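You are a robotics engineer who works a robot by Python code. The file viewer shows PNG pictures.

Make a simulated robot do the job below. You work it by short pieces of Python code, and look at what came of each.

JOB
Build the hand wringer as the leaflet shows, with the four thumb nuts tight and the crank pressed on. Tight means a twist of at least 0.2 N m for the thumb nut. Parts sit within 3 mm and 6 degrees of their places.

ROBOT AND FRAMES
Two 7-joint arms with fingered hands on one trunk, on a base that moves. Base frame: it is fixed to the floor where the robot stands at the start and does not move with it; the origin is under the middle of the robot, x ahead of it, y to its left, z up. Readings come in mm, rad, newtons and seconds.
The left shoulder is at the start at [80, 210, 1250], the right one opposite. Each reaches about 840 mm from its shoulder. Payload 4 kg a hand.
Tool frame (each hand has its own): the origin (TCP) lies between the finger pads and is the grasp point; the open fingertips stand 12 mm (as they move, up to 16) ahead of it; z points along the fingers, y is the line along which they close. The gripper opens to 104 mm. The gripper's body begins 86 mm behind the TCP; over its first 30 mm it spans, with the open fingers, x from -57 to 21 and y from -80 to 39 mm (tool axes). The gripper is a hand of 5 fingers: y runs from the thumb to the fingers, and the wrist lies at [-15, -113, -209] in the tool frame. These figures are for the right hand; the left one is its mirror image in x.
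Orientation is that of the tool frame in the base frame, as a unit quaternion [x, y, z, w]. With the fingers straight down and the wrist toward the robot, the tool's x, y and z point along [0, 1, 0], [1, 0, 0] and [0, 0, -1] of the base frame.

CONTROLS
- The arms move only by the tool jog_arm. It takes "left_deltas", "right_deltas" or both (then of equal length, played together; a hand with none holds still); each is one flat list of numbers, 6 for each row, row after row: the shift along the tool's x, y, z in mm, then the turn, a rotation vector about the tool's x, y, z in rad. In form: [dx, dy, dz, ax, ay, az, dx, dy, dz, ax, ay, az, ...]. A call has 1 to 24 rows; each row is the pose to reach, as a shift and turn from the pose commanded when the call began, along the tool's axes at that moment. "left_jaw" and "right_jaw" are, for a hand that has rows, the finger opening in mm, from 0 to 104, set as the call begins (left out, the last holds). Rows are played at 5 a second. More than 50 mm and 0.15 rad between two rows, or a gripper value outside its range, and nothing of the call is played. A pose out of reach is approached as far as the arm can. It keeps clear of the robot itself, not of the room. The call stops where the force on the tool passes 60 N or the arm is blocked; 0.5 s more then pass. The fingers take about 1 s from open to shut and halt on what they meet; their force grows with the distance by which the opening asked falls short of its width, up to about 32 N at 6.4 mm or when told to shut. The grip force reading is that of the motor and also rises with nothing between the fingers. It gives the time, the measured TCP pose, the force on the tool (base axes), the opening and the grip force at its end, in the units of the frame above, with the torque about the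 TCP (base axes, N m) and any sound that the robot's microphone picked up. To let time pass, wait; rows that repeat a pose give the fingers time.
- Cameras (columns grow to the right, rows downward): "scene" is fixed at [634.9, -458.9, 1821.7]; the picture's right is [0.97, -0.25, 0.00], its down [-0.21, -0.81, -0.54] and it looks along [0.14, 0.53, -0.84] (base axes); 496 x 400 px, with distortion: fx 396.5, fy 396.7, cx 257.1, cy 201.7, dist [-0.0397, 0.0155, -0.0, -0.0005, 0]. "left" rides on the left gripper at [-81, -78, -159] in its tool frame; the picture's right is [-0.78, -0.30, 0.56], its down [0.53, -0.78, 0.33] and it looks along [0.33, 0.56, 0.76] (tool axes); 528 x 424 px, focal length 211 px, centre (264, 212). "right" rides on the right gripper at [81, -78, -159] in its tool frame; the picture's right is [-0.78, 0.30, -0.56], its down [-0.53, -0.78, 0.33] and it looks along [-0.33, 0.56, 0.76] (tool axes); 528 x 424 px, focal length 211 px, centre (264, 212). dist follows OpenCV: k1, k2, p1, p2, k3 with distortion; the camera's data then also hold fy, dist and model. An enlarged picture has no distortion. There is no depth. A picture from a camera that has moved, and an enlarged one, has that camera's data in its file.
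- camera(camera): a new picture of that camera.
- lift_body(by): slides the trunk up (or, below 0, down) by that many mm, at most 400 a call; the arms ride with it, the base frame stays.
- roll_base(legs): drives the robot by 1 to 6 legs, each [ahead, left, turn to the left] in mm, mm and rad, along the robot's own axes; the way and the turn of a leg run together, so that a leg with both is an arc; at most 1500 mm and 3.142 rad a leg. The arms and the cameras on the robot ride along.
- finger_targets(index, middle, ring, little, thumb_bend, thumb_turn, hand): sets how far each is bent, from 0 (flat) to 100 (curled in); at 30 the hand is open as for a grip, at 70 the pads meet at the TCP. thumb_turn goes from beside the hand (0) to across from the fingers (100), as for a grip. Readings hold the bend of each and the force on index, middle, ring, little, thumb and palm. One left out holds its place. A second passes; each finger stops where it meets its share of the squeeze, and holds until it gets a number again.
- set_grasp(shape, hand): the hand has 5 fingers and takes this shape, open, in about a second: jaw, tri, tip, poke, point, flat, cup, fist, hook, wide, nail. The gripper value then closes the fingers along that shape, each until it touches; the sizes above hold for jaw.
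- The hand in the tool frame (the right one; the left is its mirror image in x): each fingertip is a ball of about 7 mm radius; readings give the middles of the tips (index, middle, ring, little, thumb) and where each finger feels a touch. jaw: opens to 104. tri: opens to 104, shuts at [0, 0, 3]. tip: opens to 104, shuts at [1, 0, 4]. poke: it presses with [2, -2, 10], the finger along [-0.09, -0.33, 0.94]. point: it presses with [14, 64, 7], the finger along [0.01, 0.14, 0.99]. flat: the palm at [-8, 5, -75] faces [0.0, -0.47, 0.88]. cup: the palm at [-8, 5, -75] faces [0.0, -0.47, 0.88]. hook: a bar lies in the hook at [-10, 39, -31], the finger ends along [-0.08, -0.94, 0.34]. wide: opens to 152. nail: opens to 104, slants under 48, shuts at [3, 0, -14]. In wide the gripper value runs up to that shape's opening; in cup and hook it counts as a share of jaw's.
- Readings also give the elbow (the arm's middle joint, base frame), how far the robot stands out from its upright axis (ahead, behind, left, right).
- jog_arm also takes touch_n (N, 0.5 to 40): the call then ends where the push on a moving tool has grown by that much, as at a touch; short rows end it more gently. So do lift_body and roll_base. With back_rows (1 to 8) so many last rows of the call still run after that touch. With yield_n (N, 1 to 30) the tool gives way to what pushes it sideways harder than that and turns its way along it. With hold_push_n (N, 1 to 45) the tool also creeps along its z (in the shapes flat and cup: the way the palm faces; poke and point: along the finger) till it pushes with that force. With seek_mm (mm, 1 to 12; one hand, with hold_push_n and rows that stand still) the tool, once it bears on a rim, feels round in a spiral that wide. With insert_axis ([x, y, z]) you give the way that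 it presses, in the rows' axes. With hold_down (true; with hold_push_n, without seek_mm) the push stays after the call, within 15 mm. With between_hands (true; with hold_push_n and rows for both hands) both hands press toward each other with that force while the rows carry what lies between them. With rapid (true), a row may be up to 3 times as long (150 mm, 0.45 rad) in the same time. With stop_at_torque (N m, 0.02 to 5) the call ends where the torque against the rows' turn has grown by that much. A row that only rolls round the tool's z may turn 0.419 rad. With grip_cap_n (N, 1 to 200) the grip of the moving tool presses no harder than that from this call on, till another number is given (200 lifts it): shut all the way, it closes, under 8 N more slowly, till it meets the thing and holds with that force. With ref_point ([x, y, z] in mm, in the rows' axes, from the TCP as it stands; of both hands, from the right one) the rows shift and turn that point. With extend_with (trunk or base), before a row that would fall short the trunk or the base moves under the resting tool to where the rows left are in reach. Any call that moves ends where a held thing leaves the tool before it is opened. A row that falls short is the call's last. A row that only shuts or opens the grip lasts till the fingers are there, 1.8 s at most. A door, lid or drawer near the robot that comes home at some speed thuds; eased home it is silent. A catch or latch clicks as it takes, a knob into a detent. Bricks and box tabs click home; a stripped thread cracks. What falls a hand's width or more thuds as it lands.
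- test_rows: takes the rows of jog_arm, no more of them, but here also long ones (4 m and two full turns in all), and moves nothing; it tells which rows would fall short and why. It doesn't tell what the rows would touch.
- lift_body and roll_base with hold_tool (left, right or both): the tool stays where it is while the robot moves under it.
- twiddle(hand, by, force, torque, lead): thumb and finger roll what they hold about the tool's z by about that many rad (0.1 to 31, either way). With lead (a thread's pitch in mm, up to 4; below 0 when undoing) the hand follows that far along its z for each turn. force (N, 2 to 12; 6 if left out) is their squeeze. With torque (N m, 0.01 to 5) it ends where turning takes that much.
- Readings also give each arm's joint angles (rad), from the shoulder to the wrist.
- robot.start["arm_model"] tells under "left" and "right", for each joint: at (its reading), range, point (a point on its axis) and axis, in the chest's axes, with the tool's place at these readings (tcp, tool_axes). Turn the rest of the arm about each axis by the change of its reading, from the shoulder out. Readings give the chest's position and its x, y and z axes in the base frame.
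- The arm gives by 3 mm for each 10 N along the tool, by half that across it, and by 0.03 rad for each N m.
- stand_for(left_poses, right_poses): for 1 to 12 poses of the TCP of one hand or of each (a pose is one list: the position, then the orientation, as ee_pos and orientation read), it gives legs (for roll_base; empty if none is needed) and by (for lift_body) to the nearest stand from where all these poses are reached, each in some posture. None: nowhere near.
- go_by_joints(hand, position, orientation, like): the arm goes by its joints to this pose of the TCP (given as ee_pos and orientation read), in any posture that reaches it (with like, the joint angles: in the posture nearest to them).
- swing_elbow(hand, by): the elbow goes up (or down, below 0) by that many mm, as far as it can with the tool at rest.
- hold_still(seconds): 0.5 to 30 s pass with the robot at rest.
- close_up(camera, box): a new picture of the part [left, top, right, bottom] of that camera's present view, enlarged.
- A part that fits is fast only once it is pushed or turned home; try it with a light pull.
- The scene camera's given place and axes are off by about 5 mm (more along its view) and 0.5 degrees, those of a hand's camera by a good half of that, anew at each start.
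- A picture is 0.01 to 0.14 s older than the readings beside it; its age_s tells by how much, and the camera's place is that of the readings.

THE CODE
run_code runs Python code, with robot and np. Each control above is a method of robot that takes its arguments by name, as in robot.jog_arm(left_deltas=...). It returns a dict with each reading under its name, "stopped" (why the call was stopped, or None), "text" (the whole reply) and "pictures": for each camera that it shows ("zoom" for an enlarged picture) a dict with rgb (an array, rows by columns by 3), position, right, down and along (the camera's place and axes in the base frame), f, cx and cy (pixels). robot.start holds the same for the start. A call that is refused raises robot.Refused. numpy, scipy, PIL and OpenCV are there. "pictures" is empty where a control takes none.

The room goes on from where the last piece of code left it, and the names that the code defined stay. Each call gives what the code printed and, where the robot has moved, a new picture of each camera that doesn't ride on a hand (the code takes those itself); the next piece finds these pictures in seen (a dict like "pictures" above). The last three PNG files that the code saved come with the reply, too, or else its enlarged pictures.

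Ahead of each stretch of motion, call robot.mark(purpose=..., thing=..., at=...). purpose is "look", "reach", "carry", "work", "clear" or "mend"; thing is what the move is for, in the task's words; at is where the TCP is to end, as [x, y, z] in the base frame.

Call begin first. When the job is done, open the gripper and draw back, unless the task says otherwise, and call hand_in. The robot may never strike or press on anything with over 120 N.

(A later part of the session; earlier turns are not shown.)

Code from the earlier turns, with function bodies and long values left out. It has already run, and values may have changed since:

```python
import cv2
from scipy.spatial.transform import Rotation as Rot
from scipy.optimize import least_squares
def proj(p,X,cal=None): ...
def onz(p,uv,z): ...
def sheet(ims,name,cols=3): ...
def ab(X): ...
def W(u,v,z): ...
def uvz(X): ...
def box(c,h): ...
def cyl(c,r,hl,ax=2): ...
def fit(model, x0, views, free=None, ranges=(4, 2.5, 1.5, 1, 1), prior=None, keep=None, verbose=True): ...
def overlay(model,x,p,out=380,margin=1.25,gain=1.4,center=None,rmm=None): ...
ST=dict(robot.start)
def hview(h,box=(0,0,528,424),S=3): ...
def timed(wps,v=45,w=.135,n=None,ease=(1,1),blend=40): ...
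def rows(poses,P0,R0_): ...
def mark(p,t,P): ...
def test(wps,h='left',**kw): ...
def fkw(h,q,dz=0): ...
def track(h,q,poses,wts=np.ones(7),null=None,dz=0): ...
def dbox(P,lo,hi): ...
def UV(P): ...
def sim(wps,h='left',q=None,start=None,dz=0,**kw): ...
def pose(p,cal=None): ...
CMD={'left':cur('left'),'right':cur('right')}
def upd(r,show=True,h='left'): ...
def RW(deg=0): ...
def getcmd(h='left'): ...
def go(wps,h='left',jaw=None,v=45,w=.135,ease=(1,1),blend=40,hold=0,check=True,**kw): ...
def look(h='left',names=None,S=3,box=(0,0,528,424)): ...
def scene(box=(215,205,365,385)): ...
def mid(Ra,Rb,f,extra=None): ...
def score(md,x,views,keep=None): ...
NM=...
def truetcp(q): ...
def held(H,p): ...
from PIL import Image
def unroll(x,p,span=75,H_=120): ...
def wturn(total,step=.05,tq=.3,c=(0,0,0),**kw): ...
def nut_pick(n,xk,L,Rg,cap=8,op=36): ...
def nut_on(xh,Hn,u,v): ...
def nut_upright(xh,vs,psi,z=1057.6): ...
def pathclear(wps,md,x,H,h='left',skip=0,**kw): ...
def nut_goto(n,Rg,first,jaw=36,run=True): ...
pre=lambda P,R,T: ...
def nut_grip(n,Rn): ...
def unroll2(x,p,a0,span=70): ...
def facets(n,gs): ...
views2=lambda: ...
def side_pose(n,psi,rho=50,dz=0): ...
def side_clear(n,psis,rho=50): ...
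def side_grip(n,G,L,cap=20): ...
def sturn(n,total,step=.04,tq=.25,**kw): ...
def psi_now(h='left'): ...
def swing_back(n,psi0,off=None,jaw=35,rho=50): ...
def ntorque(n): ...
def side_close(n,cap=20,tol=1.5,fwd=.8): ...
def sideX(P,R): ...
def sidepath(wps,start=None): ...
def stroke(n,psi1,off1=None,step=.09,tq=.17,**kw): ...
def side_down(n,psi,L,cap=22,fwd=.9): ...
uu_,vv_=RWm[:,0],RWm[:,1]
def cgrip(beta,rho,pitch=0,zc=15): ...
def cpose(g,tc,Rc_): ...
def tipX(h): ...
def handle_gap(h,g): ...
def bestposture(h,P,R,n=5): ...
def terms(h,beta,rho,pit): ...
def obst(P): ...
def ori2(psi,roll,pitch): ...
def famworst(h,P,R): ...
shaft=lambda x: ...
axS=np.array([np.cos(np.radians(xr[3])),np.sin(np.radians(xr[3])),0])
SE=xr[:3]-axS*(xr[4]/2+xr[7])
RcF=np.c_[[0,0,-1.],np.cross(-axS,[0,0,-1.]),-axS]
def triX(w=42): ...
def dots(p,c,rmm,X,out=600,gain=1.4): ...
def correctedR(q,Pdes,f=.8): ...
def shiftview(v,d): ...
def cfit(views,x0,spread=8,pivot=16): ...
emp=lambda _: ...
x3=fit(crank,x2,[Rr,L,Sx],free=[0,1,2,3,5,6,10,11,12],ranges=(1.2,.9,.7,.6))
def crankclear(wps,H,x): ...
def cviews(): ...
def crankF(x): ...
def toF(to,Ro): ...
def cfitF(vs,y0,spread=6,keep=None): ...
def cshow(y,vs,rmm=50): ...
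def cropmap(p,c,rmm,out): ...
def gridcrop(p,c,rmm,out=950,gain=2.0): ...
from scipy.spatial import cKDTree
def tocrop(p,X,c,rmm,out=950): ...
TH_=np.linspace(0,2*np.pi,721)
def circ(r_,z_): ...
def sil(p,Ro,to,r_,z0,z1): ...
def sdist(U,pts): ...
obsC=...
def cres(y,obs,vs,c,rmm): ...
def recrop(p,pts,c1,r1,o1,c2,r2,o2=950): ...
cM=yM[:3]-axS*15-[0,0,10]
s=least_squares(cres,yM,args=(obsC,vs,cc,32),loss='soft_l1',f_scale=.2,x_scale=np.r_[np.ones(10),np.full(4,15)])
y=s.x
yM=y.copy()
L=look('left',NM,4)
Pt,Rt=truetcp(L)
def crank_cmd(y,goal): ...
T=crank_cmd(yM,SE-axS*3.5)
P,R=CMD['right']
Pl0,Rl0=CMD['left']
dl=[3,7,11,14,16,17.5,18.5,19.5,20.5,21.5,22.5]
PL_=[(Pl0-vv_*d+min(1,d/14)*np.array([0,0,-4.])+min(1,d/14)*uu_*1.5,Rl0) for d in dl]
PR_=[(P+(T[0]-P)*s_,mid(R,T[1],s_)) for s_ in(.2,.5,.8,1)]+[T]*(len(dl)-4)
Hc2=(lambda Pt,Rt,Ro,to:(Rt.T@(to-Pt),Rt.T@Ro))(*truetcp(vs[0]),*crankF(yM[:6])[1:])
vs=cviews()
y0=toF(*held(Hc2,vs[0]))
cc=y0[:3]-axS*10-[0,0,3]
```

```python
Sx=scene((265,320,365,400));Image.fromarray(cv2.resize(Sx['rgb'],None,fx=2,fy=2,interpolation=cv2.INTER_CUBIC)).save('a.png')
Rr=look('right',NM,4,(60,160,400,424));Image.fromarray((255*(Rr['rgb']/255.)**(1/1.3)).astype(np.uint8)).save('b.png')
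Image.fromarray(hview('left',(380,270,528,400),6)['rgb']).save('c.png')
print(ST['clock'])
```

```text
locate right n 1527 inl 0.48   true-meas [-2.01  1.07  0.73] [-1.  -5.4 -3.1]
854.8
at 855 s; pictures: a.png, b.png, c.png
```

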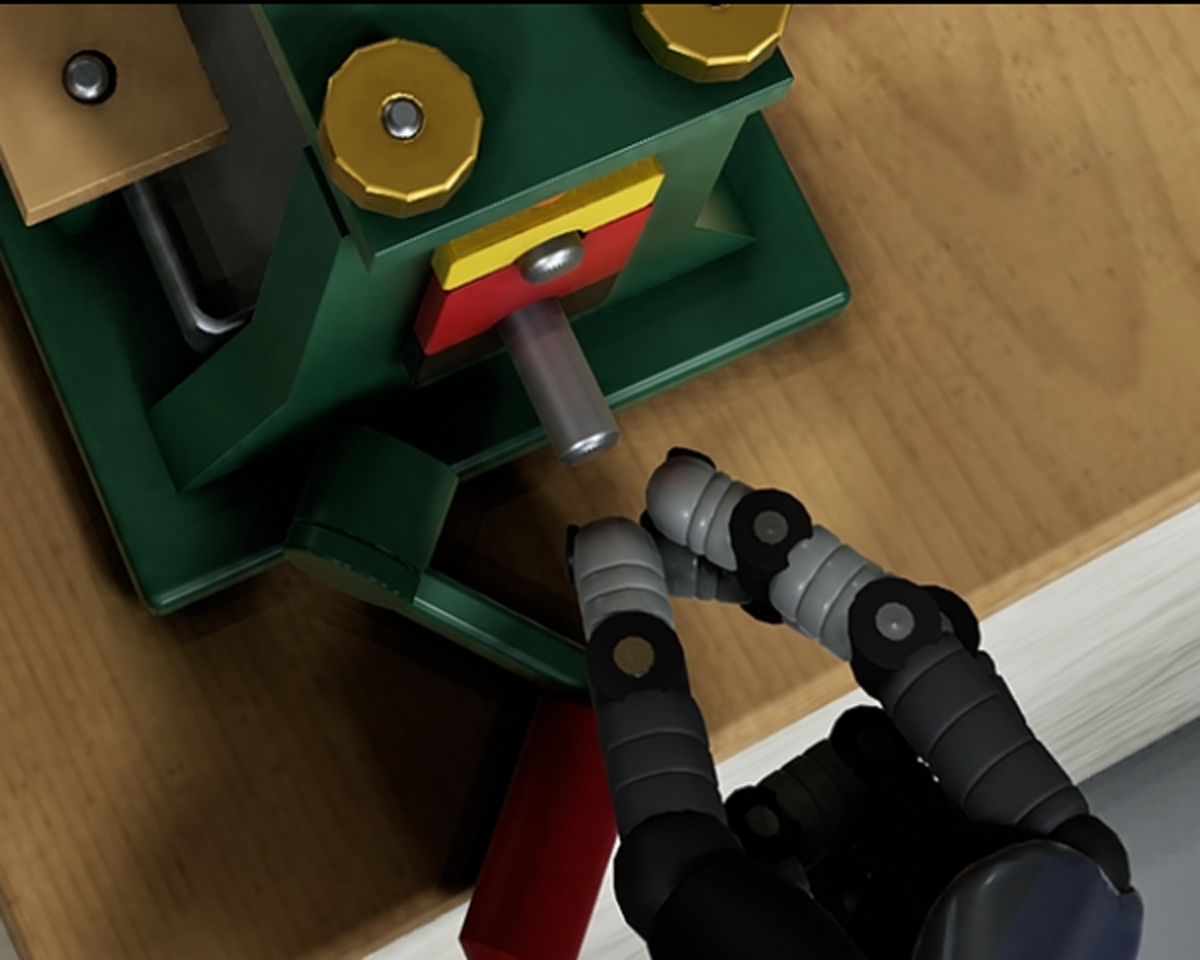

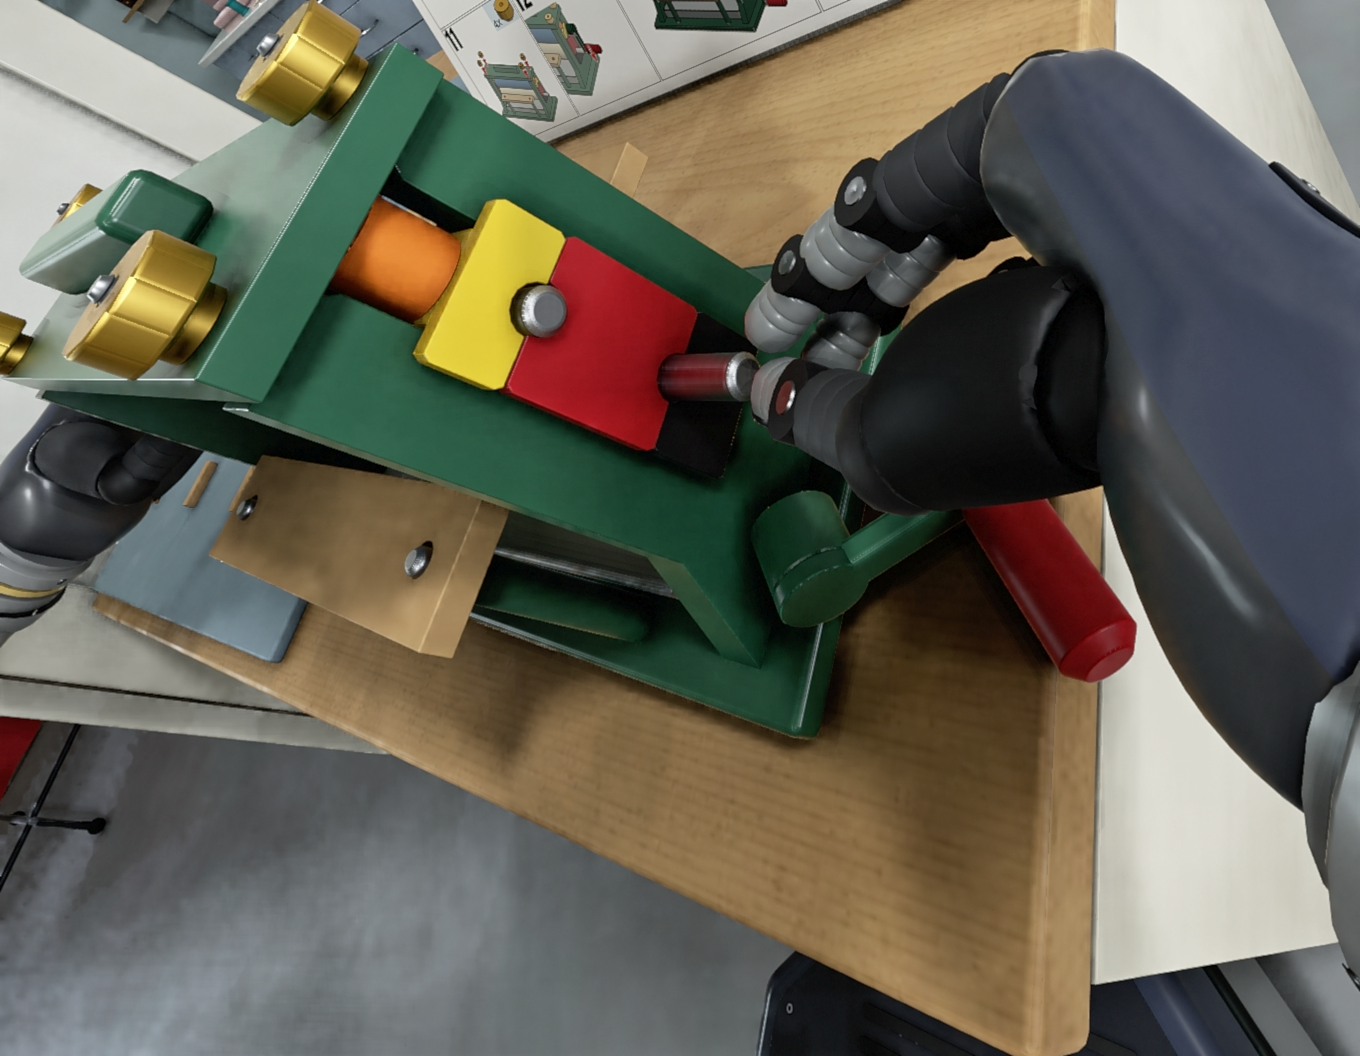

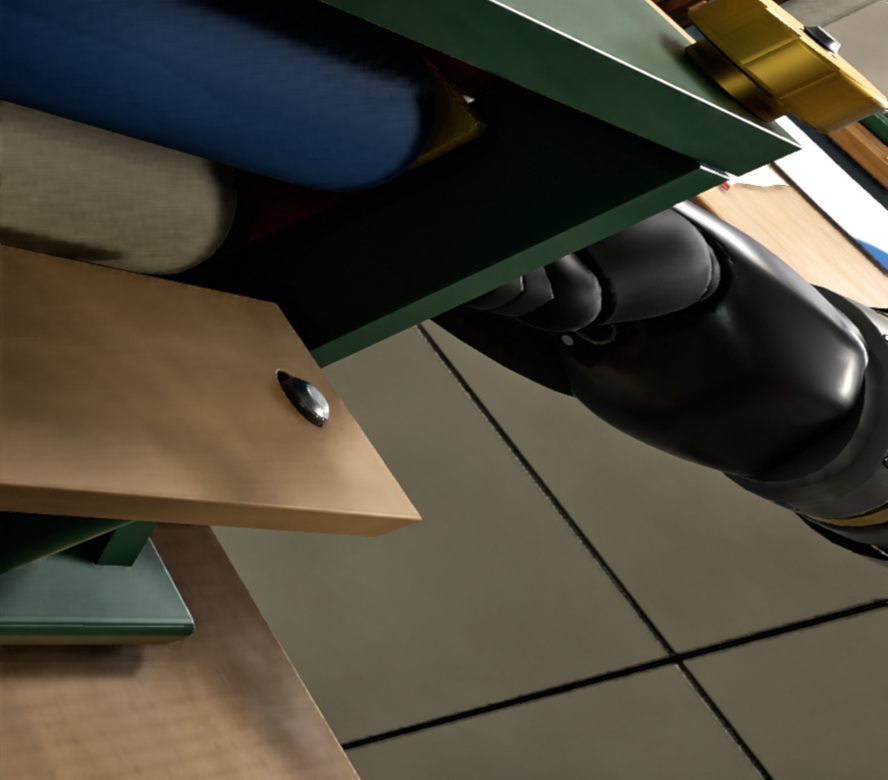

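```python
vs=[Rr,Sx]
# first guess from picked points: hub end-face centre, handle end centre
pR=lambda q:np.array(q,float);pS=lambda q:np.array(q,float)/2
def tri2(a,b):
    (C1,d1),(C2,d2)=[(pose(p)[0],(onz(p,q,900)-pose(p)[0])) for p,q in((Rr,a),(Sx,b))]
    t=np.linalg.lstsq(np.c_[d1,-d2],C2-C1,rcond=None)[0];return (C1+t[0]*d1+C2+t[1]*d2)/2,np.linalg.norm(C1+t[0]*d1-C2-t[1]*d2)
A_,e1=tri2(pR((821,585)),pS((350,578)));B_,e2=tri2(pR((1108,662)),pS((515,968)));print(uvz(A_),e1,uvz(B_),e2,np.linalg.norm(A_-B_))
zc_=-(RW()@[.72,.66,0.05]);zc_/=np.linalg.norm(zc_);xc_=(B_-A_)-zc_*((B_-A_)@zc_);xc_/=np.linalg.norm(xc_);Ro=np.c_[xc_,np.cross(zc_,xc_),zc_]
y=toF(A_-zc_*25.4,Ro)
for it in range(2): y=cfitF(vs,y,5)
yD=y;_,RD,tD=crankF(yD);print(uvz(tD),RW().T@RD)
c=tD+RD@[27,0,35]
sheet([overlay(crankF,yD,p,900,2.0,center=c,rmm=60) for p in vs],'a.png',2)
for nm,X in(('hub c',[0,0,12]),('hub end',[0,0,25.4]),('arm mid',[30,0,22.5]),('handle root',[53.5,0,25.4]),('handle end',[53.5,0,74])): print(nm,np.round(uvz(tD+RD@X),1),np.round(ab(tD+RD@X),1))
```

```text
[ -38.7  -160.61  889.75] 1.712653934858799 [ -38.14 -229.21  866.45] 3.1427122607307596 72.44832245029865
[0.46 0.43] mouth du,dv,dz [-23.5  22.8 -53.5] rot [ 39.9 -27.8  69.4]
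[0.46 0.43] mouth du,dv,dz [-23.5  22.8 -53.4] rot [ 40.  -27.6  69.3]
[0.46 0.43] mouth du,dv,dz [-23.5  22.8 -53.5] rot [ 39.9 -27.8  69.4]
[0.31 0.29] mouth du,dv,dz [-21.6  23.2 -51.2] rot [ 45.2 -25.9  74.9]
[0.46 0.43] mouth du,dv,dz [-23.5  22.8 -53.5] rot [ 40.  -27.8  69.4]
[0.46 0.43] mouth du,dv,dz [-23.5  22.8 -53.5] rot [ 39.9 -27.8  69.4]
[0.46 0.43] mouth du,dv,dz [-23.5  22.8 -53.5] rot [ 39.9 -27.8  69.4]
[0.34 0.28] mouth du,dv,dz [-23.7  23.1 -53.6] rot [ 39.4 -25.   67.1]
[ -22.24 -141.42  887.06] [[ 0.68  0.19 -0.71]
 [-0.67 -0.23 -0.7 ]
 [-0.29  0.96 -0.02]]
hub c [ -30.8 -149.9  886.8] [ 687.6 -442.8  886.8]
hub end [ -40.3 -159.3  886.4] [ 677.5 -451.6  886.4]
arm mid [ -17.9 -177.5  877.7] [ 698.7 -471.2  877.7]
handle root [  -4.1 -195.4  870.7] [ 711.4 -489.9  870.7]
handle end [ -38.6 -229.5  869.5] [ 674.8 -521.9  869.5]
at 855 s; pictures: a.png
```

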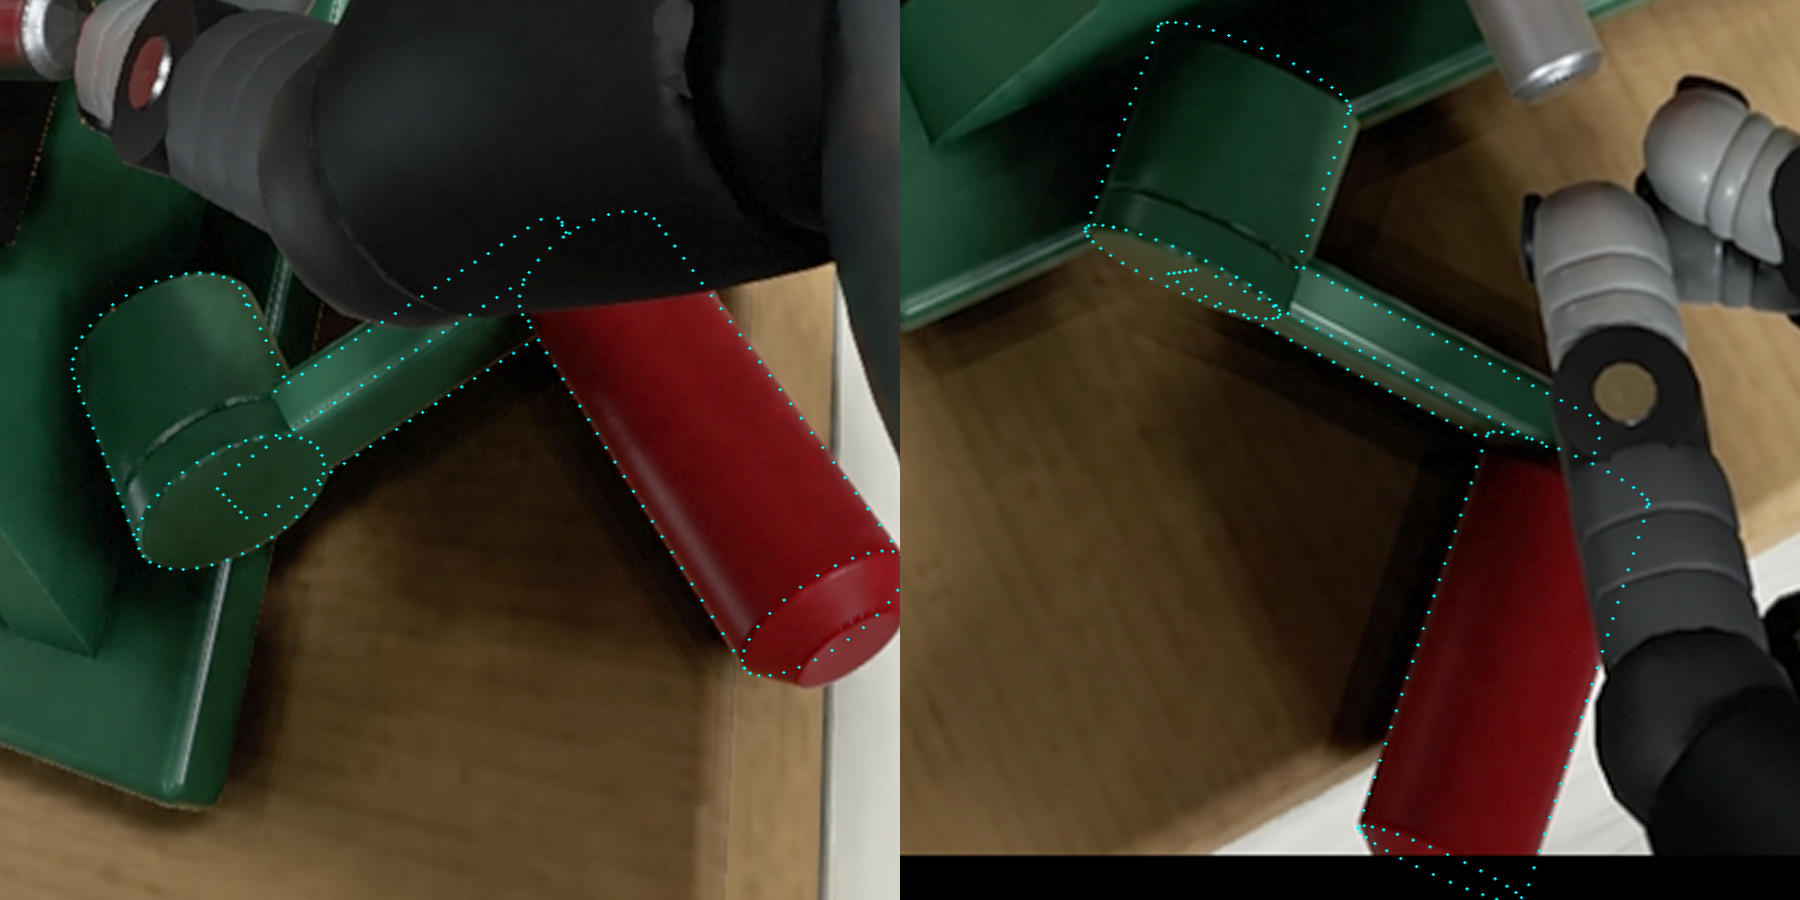

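```python
def agrip(lean,xc_=26,pitch=0):
    # tool in the crank's frame: y=-z_c, z=-y_c leaned toward the handle
    s_,c_=np.sin(np.radians(lean)),np.cos(np.radians(lean));zt=-np.array([s_,c_,0]);yt=np.array([0,0,-1.]);Rt=np.c_[np.cross(yt,zt),yt,zt]@Rot.from_euler('x',-pitch,degrees=True).as_matrix()
    return np.array([xc_,0,22.6])-Rt@[0,0,3.5],Rt
def mountpose(theta,depth):
    return SE+axS*depth,RcF@Rot.from_euler('z',90-theta,degrees=True).as_matrix()
def tipR(w):
    y=w/2+7;seg=lambda a,b,r_:[(np.array(a)+(np.array(b)-np.array(a))*s_,r_) for s_ in(0,.33,.67,1)]
    Ls=seg([0,y,4],[2,y+9,-10],7.5)+seg([2,y+9,-10],[5,y+19,-33],9)+seg([5,y+19,-33],[10,30,-78],11)+seg([10,28,-80],[8,0,-125],14)+seg([0,-y,3],[0,-y-12,-19],8)+seg([0,-y-12,-19],[0,-44,-42],10)+seg([0,-44,-42],[0,-52,-75],17)
    Ls+=[(np.array(p,float),9.5) for p in[[-9,1,-34],[-9,-1.5,-58],[-25,-4,-66],[-37,-5,-71],[-11,26,-40],[-27,22,-47],[-42,18,-55],[-26,-3,-41],[-41,-2,-52],[-48,10,-85],[-10,30,-80],[-28,28,-80]]]
    return np.array([l[0] for l in Ls],float),np.array([l[1] for l in Ls])
def fine(X):
    U=UV(X);Ua=U.copy();Ua[:,:2]=np.abs(U[:,:2])
    return dict(upr=dbox(Ua,(0,117,0),(41,133,1029)),gus=dbox(Ua,(0,117,0),(62,133,905)),blk=dbox(Ua,(0,117,918),(22,139.5,1002)),plate=dbox(Ua,(0,0,1029),(41,141,1041.5)),
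      nut=np.hypot(np.maximum(np.hypot(Ua[:,0]-28,Ua[:,1]-125)-12.8,0),np.maximum(np.abs(U[:,2]-1050)-9,0)),base=dbox(Ua,(0,0,0),(74,150,874.5)),table=dbox(ab(X),(603,-505,0),(1160,340,861)),
      shaft=np.hypot(np.maximum(np.hypot(U[:,0]-1.2,U[:,2]-940.5)-6,0),np.maximum(-164.2-U[:,1],0)),bshaft=np.hypot(np.maximum(np.hypot(U[:,0],U[:,2]-985.5)-6,0),np.maximum(-143-U[:,1],0)))
def crankdist(X,to,Ro):
    Y=(X-to)@Ro;cy=lambda x0,r_,z0,z1:np.hypot(np.maximum(np.hypot(Y[:,0]-x0,Y[:,1])-r_,0),np.maximum(np.maximum(z0-Y[:,2],Y[:,2]-z1),0))
    return dict(hub=cy(0,12.6,0,25.4),handle=cy(53.5,10.3,25.4,75))
def handgap(P,R,w,cr=None,lim=16):
    X,rad=tipR(w);X=np.r_[X,[[81,-78,-159]]]@R.T+P;rad=np.r_[rad,28];d=fine(X)
    if cr is not None: d.update(crankdist(X,*cr))
    return {k:round(float((v-rad).min()),1) for k,v in d.items() if (v-rad).min()<lim}
q0=ST['right_joint angles']
for lean in(15,23,30):
    g=agrip(lean);Pp=cpose(g,tD,RD);Qp=track('right',q0,timed([CMD['right'],Pp]));print('lean',lean,'pick',handgap(*Pp,18,(tD,RD)),np.round(Qp[-1],2))
    for th in(0,10,20,30):
        Pm=cpose(g,*mountpose(th,12));Qm=track('right',Qp[-1],timed([Pp,Pm]));print('   th',th,handgap(*Pm,6),np.round(Qm[-1],2),round(np.linalg.norm(fkw('right',Qm[-1])[0]-Pm[0]),1))
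```

```text
lean 15 pick {'blk': 11.6, 'base': 6.6, 'table': 9.9, 'shaft': 4.7, 'hub': 5.8, 'handle': 8.3} [ 1.4   0.71 -1.47  1.05  1.63 -1.36 -1.04]
   th 0 {'upr': -0.3, 'blk': 0.6, 'plate': -6.3, 'nut': 6.8, 'shaft': 12.4} [ 1.    0.99 -1.43  0.99  1.66 -1.58 -1.49] 0.0
   th 10 {'upr': 1.4, 'blk': 5.9, 'plate': 4.6, 'shaft': 12.4} [ 0.83  1.03 -1.41  0.73  1.73 -1.69 -1.5 ] 0.0
   th 20 {'upr': 1.8, 'blk': 9.5, 'shaft': 12.4} [ 0.62  1.06 -1.4   0.38  1.78 -1.81 -1.56] 0.0
   th 30 {'upr': 2.6, 'blk': 10.0, 'shaft': 12.4} [ 0.46  1.08 -1.51  0.11  1.92 -1.91 -1.6 ] 12.9
lean 23 pick {'blk': 15.2, 'base': 6.6, 'table': 9.9, 'shaft': 11.4, 'hub': 5.7, 'handle': 7.2} [ 1.27  0.75 -1.41  0.85  1.74 -1.45 -1.07]
   th 0 {'upr': 1.4, 'blk': 5.1, 'plate': -0.4, 'nut': 13.0, 'shaft': 12.4} [ 0.87  1.03 -1.42  0.8   1.72 -1.67 -1.48] 0.0
   th 10 {'upr': 1.8, 'blk': 9.9, 'plate': 15.4, 'shaft': 12.4} [ 0.67  1.06 -1.4   0.47  1.78 -1.79 -1.53] 0.0
   th 20 {'upr': 2.9, 'blk': 10.8, 'shaft': 12.4} [ 0.4   1.09 -1.4   0.01  1.82 -1.92 -1.67] 6.3
   th 30 {'upr': 4.4, 'blk': 10.8, 'shaft': 12.4} [ 0.37  1.05 -2.44 -0.03  2.86 -2.01 -1.59] 28.1
lean 30 pick {'base': 6.5, 'table': 9.8, 'hub': 5.7, 'handle': 5.1} [ 1.14  0.78 -1.37  0.66  1.84 -1.54 -1.1 ]
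   th 0 {'upr': 1.7, 'blk': 9.1, 'plate': 9.0, 'shaft': 12.3} [ 0.74  1.05 -1.41  0.6   1.77 -1.75 -1.5 ] 0.0
   th 10 {'upr': 2.8, 'blk': 11.2, 'shaft': 12.3} [ 0.44  1.09 -1.4   0.07  1.82 -1.9  -1.66] 0.0
   th 20 {'upr': 4.7, 'blk': 11.6, 'shaft': 12.3} [ 0.39  1.08 -2.41  0.01  2.83 -1.97 -1.61] 21.6
   th 30 {'upr': 6.3, 'blk': 11.4, 'shaft': 12.3} [ 0.35  1.03 -2.35 -0.07  2.78 -2.07 -1.53] 43.5
at 855 s; pictures: none, as the robot has not moved
```

```python
for lean,pit in((20,5),(23,5),(23,8),(26,5)):
    g=agrip(lean,26,pit);Pp=cpose(g,tD,RD);Qp=track('right',q0,timed([CMD['right'],Pp]));print('lean',lean,'pitch',pit,'pick',handgap(*Pp,18,(tD,RD)),np.round(Qp[-1],2))
    for th in(5,12):
        Pm=cpose(g,*mountpose(th,12));Qm=track('right',Qp[-1],timed([Pp,Pm]));print('   th',th,handgap(*Pm,6,lim=12),np.round(Qm[-1],2),round(np.linalg.norm(fkw('right',Qm[-1])[0]-Pm[0]),1))
        for t2 in(45,60):
            to,Ro=mountpose(t2,12);P2=to+Ro@[26,0,22.6]-Pm[1]@[0,0,3.5];print('        down to',t2,handgap(P2,Pm[1],6,(to,Ro),lim=12),'open',handgap(P2,Pm[1],14,(to,Ro),lim=6))
```

```text
lean 20 pitch 5 pick {'base': 7.5, 'table': 8.8, 'shaft': 8.1, 'hub': 6.2, 'handle': 7.6} [ 1.38  0.7  -1.42  0.94  1.72 -1.41 -1.1 ]
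   th 5 {'upr': 5.0, 'blk': 8.5, 'plate': 6.6} [ 0.84  1.01 -1.38  0.68  1.77 -1.71 -1.54] 0.0
        down to 45 {'upr': 5.0, 'blk': 2.4, 'shaft': 8.3, 'hub': 1.7, 'handle': 9.1} open {'upr': 1.0, 'blk': 0.1, 'hub': 1.8}
        down to 60 {'upr': 5.0, 'blk': -0.6, 'shaft': 4.3, 'hub': -2.3, 'handle': 9.0} open {'upr': 1.0, 'blk': -4.0, 'shaft': 4.3, 'hub': -2.3}
   th 12 {'upr': 5.1, 'blk': 11.6} [ 0.7   1.04 -1.37  0.45  1.81 -1.79 -1.57] 0.0
        down to 45 {'upr': 5.0, 'blk': 5.9, 'shaft': 10.1, 'hub': 3.5, 'handle': 9.1} open {'upr': 1.0, 'blk': 4.1, 'hub': 3.6}
        down to 60 {'upr': 5.0, 'blk': 1.8, 'shaft': 6.2, 'hub': -0.4, 'handle': 9.0} open {'upr': 1.0, 'blk': -0.7, 'hub': -0.4}
lean 23 pitch 5 pick {'base': 7.5, 'table': 8.8, 'shaft': 10.9, 'hub': 6.3, 'handle': 6.6} [ 1.33  0.71 -1.4   0.86  1.76 -1.44 -1.1 ]
   th 5 {'upr': 5.0, 'blk': 10.2, 'plate': 10.2} [ 0.79  1.03 -1.38  0.6   1.79 -1.74 -1.55] 0.0
        down to 45 {'upr': 5.0, 'blk': 3.9, 'shaft': 9.1, 'hub': 2.5, 'handle': 9.1} open {'upr': 1.0, 'blk': 1.8, 'hub': 2.6}
        down to 60 {'upr': 5.0, 'blk': 0.3, 'shaft': 5.1, 'hub': -1.5, 'handle': 9.0} open {'upr': 1.0, 'blk': -2.7, 'shaft': 5.1, 'hub': -1.5}
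   th 12 {'upr': 5.4} [ 0.62  1.06 -1.37  0.32  1.83 -1.83 -1.6 ] 0.0
        down to 45 {'upr': 5.0, 'blk': 7.4, 'shaft': 10.9, 'hub': 4.3, 'handle': 9.1} open {'upr': 1.0, 'blk': 4.8, 'hub': 4.4}
        down to 60 {'upr': 5.0, 'blk': 3.1, 'shaft': 7.0, 'hub': 0.4, 'handle': 9.0} open {'upr': 1.0, 'blk': 0.9, 'hub': 0.4}
lean 23 pitch 8 pick {'base': 8.2, 'table': 8.2, 'shaft': 11.2, 'hub': 6.6, 'handle': 6.1} [ 1.36  0.69 -1.38  0.87  1.77 -1.44 -1.13]
   th 5 {'upr': 7.0, 'blk': 11.7} [ 0.79  1.02 -1.36  0.56  1.82 -1.76 -1.57] 0.0
        down to 45 {'upr': 7.1, 'blk': 5.7, 'shaft': 9.4, 'hub': 2.8, 'handle': 9.0} open {'upr': 3.1, 'blk': 3.5, 'hub': 3.0}
        down to 60 {'upr': 7.1, 'blk': 2.4, 'shaft': 5.2, 'hub': -1.4, 'handle': 8.7} open {'upr': 3.1, 'blk': -0.7, 'shaft': 5.3, 'hub': -1.4}
   th 12 {'upr': 7.6} [ 0.62  1.05 -1.35  0.28  1.85 -1.85 -1.63] 0.0
        down to 45 {'upr': 7.1, 'blk': 9.2, 'shaft': 11.3, 'hub': 4.7, 'handle': 9.1} open {'upr': 3.1, 'hub': 4.9}
        down to 60 {'upr': 7.1, 'blk': 5.1, 'shaft': 7.2, 'hub': 0.5, 'handle': 8.8} open {'upr': 3.1, 'blk': 2.8, 'hub': 0.7}
lean 26 pitch 5 pick {'base': 7.6, 'table': 8.8, 'shaft': 13.8, 'hub': 6.3, 'handle': 5.7} [ 1.27  0.72 -1.38  0.79  1.8  -1.47 -1.11]
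   th 5 {'upr': 5.1, 'blk': 11.7} [ 0.73  1.04 -1.38  0.5   1.81 -1.78 -1.56] 0.0
        down to 45 {'upr': 5.0, 'blk': 5.4, 'shaft': 9.9, 'hub': 3.2, 'handle': 9.1} open {'upr': 1.0, 'blk': 3.6, 'hub': 3.4}
        down to 60 {'upr': 5.0, 'blk': 1.4, 'shaft': 5.9, 'hub': -0.7, 'handle': 9.0} open {'upr': 1.0, 'blk': -1.2, 'shaft': 5.9, 'hub': -0.7}
   th 12 {'upr': 5.9} [ 0.52  1.08 -1.37  0.14  1.85 -1.89 -1.66] 0.0
        down to 45 {'upr': 5.0, 'blk': 8.6, 'shaft': 11.7, 'hub': 5.0, 'handle': 9.2} open {'upr': 1.0, 'blk': 5.5, 'hub': 5.2}
        down to 60 {'upr': 5.0, 'blk': 4.5, 'shaft': 7.8, 'hub': 1.1, 'handle': 9.1} open {'upr': 1.0, 'blk': 2.6, 'hub': 1.2}
at 855 s; pictures: none, as the robot has not moved
```

```python
def tipR(w):
    y=w/2+7;seg=lambda a,b,r_:[(np.array(a)+(np.array(b)-np.array(a))*s_,r_) for s_ in(0,.33,.67,1)]
    pip=[5,31+(y-7)*.55,-31];dip=[2,y+12,-8]
    Ls=seg([0,y,4],dip,7.5)+seg(dip,pip,9)+seg(pip,[10,30,-78],10.5)+seg([10,27,-80],[8,0,-125],14)+seg([0,-y,3],[0,-y-12,-17],8)+seg([0,-y-12,-17],[0,-38,-42],10)+seg([0,-38,-42],[0,-50,-75],17)
    Ls+=[(np.array(p,float),9.5) for p in[[-9,1,-34],[-9,-1.5,-58],[-25,-4,-66],[-37,-5,-71],[-11,26,-40],[-27,22,-47],[-42,18,-55],[-26,-3,-41],[-41,-2,-52],[-48,10,-85],[-10,30,-80],[-28,28,-80]]]
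    return np.array([l[0] for l in Ls],float),np.array([l[1] for l in Ls])
gA=agrip(23,27.5,8);Pp=cpose(gA,tD,RD);print(uvz(Pp[0]),handgap(*Pp,18,(tD,RD)))
for d in(8,10,12): print(d,handgap(*cpose(gA,*mountpose(6,d)),6,lim=12),handgap(*cpose(agrip(23,27.5,0),*mountpose(6,d)),6,lim=12))
mark('mend','crank',Pp[0])
r=upd(robot.set_grasp(shape='tip',hand='right'),h='right');CMD['right']=getcmd('right');print(ST['right_fingertips'])
P,R=CMD['right'];offR=np.array([-1.5,.5,.7])
HVa=(Pp[0]-Pp[1][:,2]*30-offR,Pp[1])
rw=[(W(8,-212,945),mid(R,Pp[1],.35),15),(HVa[0]-Pp[1][:,2]*22,mid(R,Pp[1],.85),15),HVa]
Q=sim(rw,h='right');print(len(Q),np.round(Q[-1],2))
def pathgap(wps,wfun,cr=None):
    ps=timed([CMD['right']]+wps,v=3,w=.02);out={}
    for j,(P_,R_) in enumerate(ps):
        for k,v in handgap(P_,R_,wfun(j/len(ps)),cr,lim=20).items():
            if v<out.get(k,(1e9,))[0]: out[k]=(v,round(j/len(ps),2))
    print(out);return min([v[0] for v in out.values()]+[20])
pathgap(rw+[(Pp[0],Pp[1])],lambda s:max(18,104-300*s),(tD,RD));test(rw+[Pp],h='right')
```

```text
[ -18.51 -177.83  881.07] {'base': 9.0, 'table': 7.7, 'shaft': 12.9, 'hub': 8.1, 'handle': 4.4}
8 {'upr': 7.7} {'upr': 2.5, 'blk': 9.5, 'plate': 11.8}
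10 {'upr': 5.8, 'blk': 11.7} {'upr': 0.5, 'blk': 8.6, 'plate': 11.1}
12 {'upr': 3.8, 'blk': 10.1} {'upr': -1.5, 'blk': 7.4, 'plate': 10.4}
t 855.7 | ab [ 718.4 -481.6  942.4] uvz [   2.4 -186.6  942.4] F [-0.2, 0.3, -0.3] w 95.5 ff [0.1, 0.1, 0.0, 0.1, 0.1, 0.0] el [ 358. -536. 1107.]
[[0.8, 55.2, 3.5], [-9.7, -4.9, -43.8], [-25.2, -7.6, -54.9], [-36.3, -7.8, -62.2], [0.6, -55.7, 3.4]]
  right clear: {} mg 0.26(j1,row 0) end 0.53 el [ 423. -585. 1136.]
10 [ 1.32  0.75 -1.35  0.84  1.81 -1.47 -1.11]
{'handle': (4.4, 0.98), 'shaft': (12.9, 0.98), 'table': (7.7, 0.98), 'hub': (8.1, 0.98), 'base': (9.0, 0.98)}
10 rows: every row is in reach
at 856 s; pictures: scene
```

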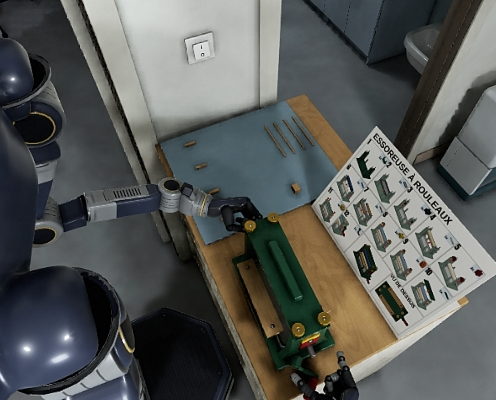

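```python
mark('mend','crank',Pp[0])
r=go(rw,h='right',jaw=20,v=25,w=.11)
print(ST['right_joint angles'],ST['right_fingertips'],ST['left_ft_force'])
vs=[look('right',NM,5,(0,100,400,424)),scene((265,320,365,400))]
y=cfitF(vs,yD,3);_,RD2,tD2=crankF(y);print('moved',RW().T@(tD2-tD),np.round(Rot.from_matrix(RD.T@RD2).as_rotvec(degrees=True),1))
c=tD+RD@[27,0,30];Pt,Rt=truetcp(vs[0]);tipsR=np.array(ST['right_fingertips'])@Rt.T+Pt;print((tipsR-tD2)@RD2)
sheet([overlay(crankF,y,p,900,2.0,center=c,rmm=65) for p in vs],'a.png',2)
```

```text
right clear: {} mg 0.25(j1,row 0) end 0.53 el [ 423. -585. 1136.]
t 859.1 | ab [ 708.7 -489.1  903.8] uvz [  -6.8 -194.7  903.8] F [0.1, -0.6, 0.0] w 18.3 ff [0.1, 0.0, 0.0, 0.0, 0.0, 0.0] el [ 420. -586. 1140.]
   meas-cmd [0.05 0.78 0.77] mrad [ 5.1 -1.4 -4.4]
[1.325, 0.74, -1.347, 0.841, 1.808, -1.471, -1.117] [[-0.7, 17.5, 3.3], [-9.1, -3.2, -46.2], [-25.2, -7.6, -54.9], [-36.3, -7.8, -62.2], [0.4, -18.5, 2.4]] [-0.1, 2.4, 0.1]
  locate right n 898 inl 0.56   true-meas [-0.05 -0.04 -1.  ] [ 1.5 -3.7  0.4]
[0.48 0.34] mouth du,dv,dz [-23.6  22.7 -53.4] rot [ 40.1 -29.   72.2]
[0.48 0.34] mouth du,dv,dz [-23.6  22.7 -53.3] rot [ 40.2 -28.9  72.1]
[0.48 0.34] mouth du,dv,dz [-23.6  22.7 -53.3] rot [ 40.2 -28.8  72. ]
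[0.48 0.34] mouth du,dv,dz [-23.6  22.7 -53.3] rot [ 40.2 -28.8  72. ]
moved [-0.09 -0.07  0.09] [ 0.5 -0.4  2.9]
[[ 43.61  26.84   7.74]
 [ 71.48  64.65  34.98]
 [ 89.49  64.81  40.46]
 [102.63  66.43  41.6 ]
 [ 41.01  23.61  43.52]]
at 859 s; pictures: scene, a.png
```

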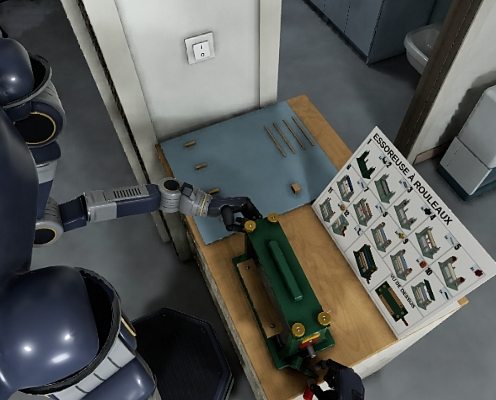

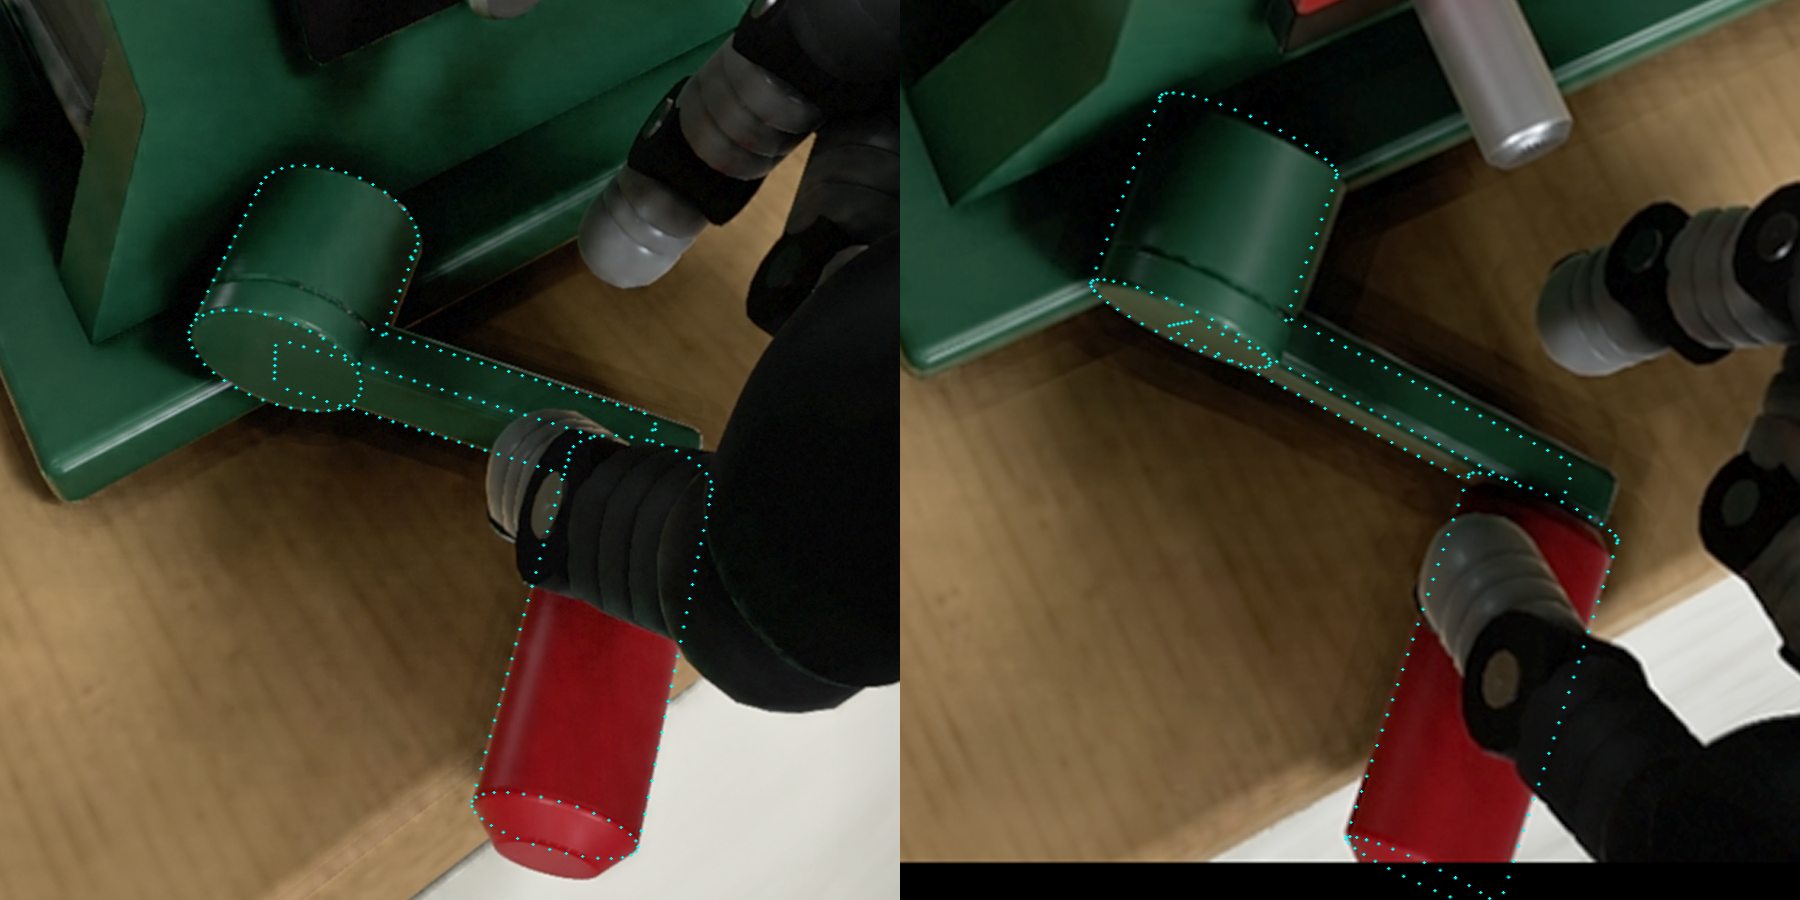

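```python
def crankG(x):
    L_,rh,hh,ta,wa,rk,hk,ex=x[6:14]
    return [cyl((0,0,hh/2),rh,hh/2),box(((L_+ex)/2,0,hh-ta/2),((L_+ex)/2,wa/2,ta/2)),cyl((L_,0,hh+hk/2),rk,hk/2)],RcF@Rot.from_rotvec(x[3:6],degrees=True).as_matrix(),np.array(x[:3])
yg=fit(crankG,np.r_[y,53.5,12.6,25.4,6,13.75,10.3,47,7],[vs[0],Rr,vs[1]],ranges=(1.5,1,.8,.6));print(score(crankG,yg,[vs[0],Rr,vs[1]],None))
DIM=yg[6:].copy();crankF=lambda x:crankG(np.r_[x[:6],DIM])
_,RD,tD=crankF(yg);print(uvz(tD),uvz(tD+RD@[DIM[0],0,50]))
sheet([overlay(crankF,yg,p,620,2.0,center=c,rmm=60) for p in [vs[0],Rr,vs[1]]],'a.png',3)
```

```text
fit [769.35, -289.12, 887.92, 40.98, -27.61, 69.97, 53.01, 13.1, 24.4, 7.47, 12.62, 10.34, 46.24, 6.09] med 0.14
[0.56 0.58 0.51]
[ -22.52 -143.19  887.92] [ -22.68 -214.    870.71]
at 859 s; pictures: a.png
```

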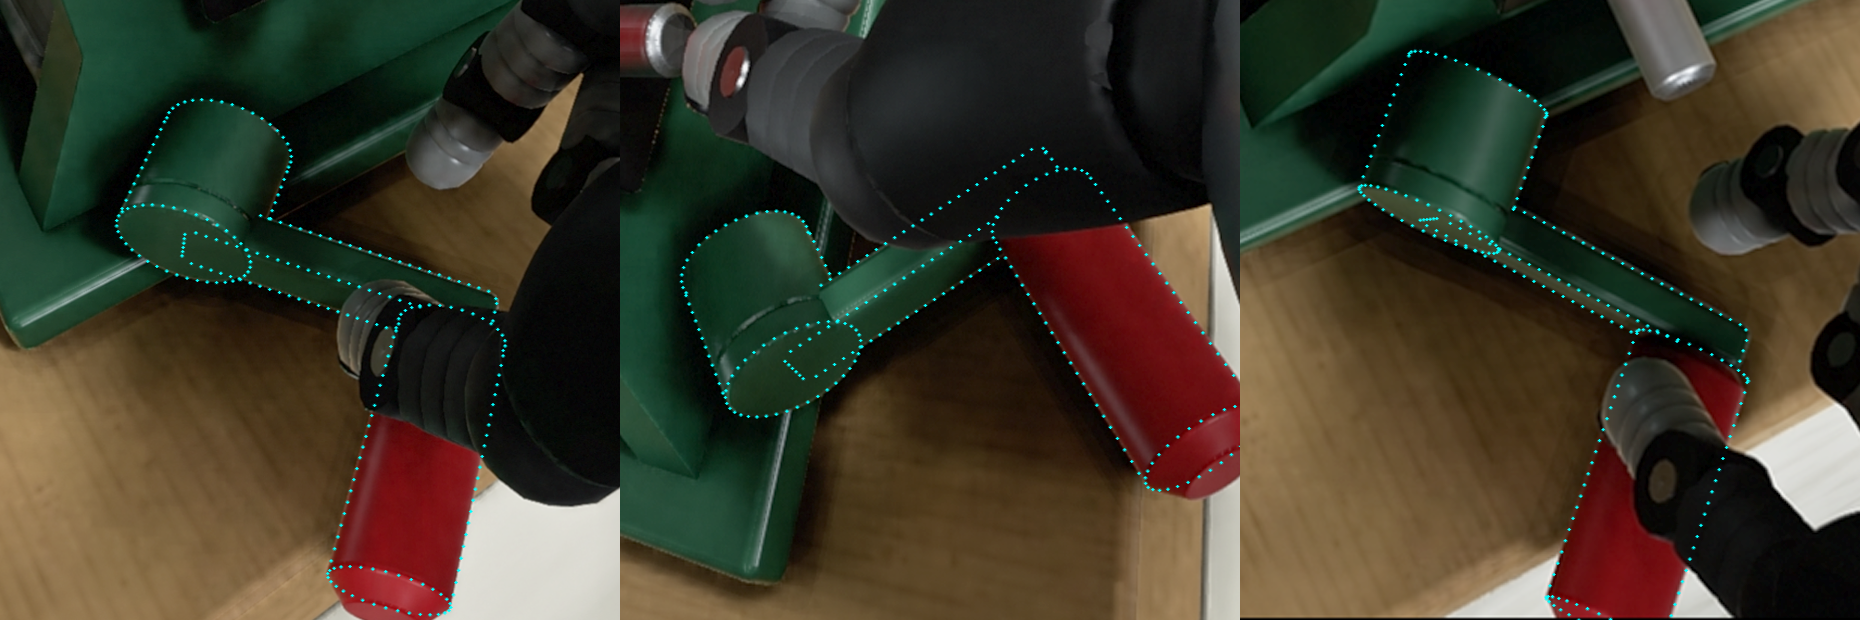

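```python
def agrip(lean,xc_=26.5,pitch=0,yc_=-.4):
    s_,c_=np.sin(np.radians(lean)),np.cos(np.radians(lean));zt=-np.array([s_,c_,0]);yt=np.array([0,0,-1.]);Rt=np.c_[np.cross(yt,zt),yt,zt]@Rot.from_euler('x',-pitch,degrees=True).as_matrix()
    return np.array([xc_,yc_,20.7])-Rt@[0,0,3.3],Rt
gA=agrip(23,26.5,7);Pp=cpose(gA,tD,RD);Pg=correctedR(vs[0],Pp[0],.9);print(handgap(*Pp,18,(tD,RD)))
mark('mend','crank',Pp[0])
r=go([(Pg-Pp[1][:,2]*14-RD[:,0]*1.5,Pp[1],6),(Pg,Pp[1])],h='right',v=7,check=False,touch_n=2.5)
vs=[look('right',NM,5,(0,100,400,424)),scene((265,320,365,400))]
y=cfitF(vs,yg[:6],2);_,RD2,tD2=crankF(y);print('moved',RW().T@(tD2-tD),np.round(Rot.from_matrix(RD.T@RD2).as_rotvec(degrees=True),1))
Pt,Rt=truetcp(vs[0]);tipsR=np.array(ST['right_fingertips'])@Rt.T+Pt;print((tipsR[[0,4]]-tD)@RD)
sheet([overlay(crankF,yg,p,900,2.0,center=c,rmm=55) for p in vs],'a.png',2)
```

```text
{'base': 8.8, 'table': 8.2, 'shaft': 12.0, 'hub': 6.9, 'handle': 5.1}
t 861.1 | ab [ 699.4 -471.1  881.7] uvz [ -17.3 -177.4  881.7] F [0.0, 0.4, -0.9] w 18.3 ff [0.1, 0.0, 0.1, 0.1, 0.0, 0.0] el [ 412. -569. 1128.]
   meas-cmd [ 1.22  0.85 -0.13] mrad [-5.   0.7 -3.5]
  locate right n 716 inl 0.60   true-meas [-0.15 -0.32 -0.29] [ 3.  -3.3 -1.4]
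[0.55 0.45] mouth du,dv,dz [-23.8  21.  -52.5] rot [ 41.1 -28.   70.7]
[0.55 0.45] mouth du,dv,dz [-23.8  21.  -52.5] rot [ 41.1 -28.   70.7]
[0.55 0.45] mouth du,dv,dz [-23.8  21.  -52.5] rot [ 41.1 -28.   70.7]
[0.55 0.45] mouth du,dv,dz [-23.8  21.  -52.5] rot [ 41.1 -28.   70.7]
moved [-0.03 -0.03  0.13] [ 0.2 -0.2  0.8]
[[29.02  1.36  2.79]
 [26.49 -1.49 38.61]]
at 861 s; pictures: scene, a.png
```

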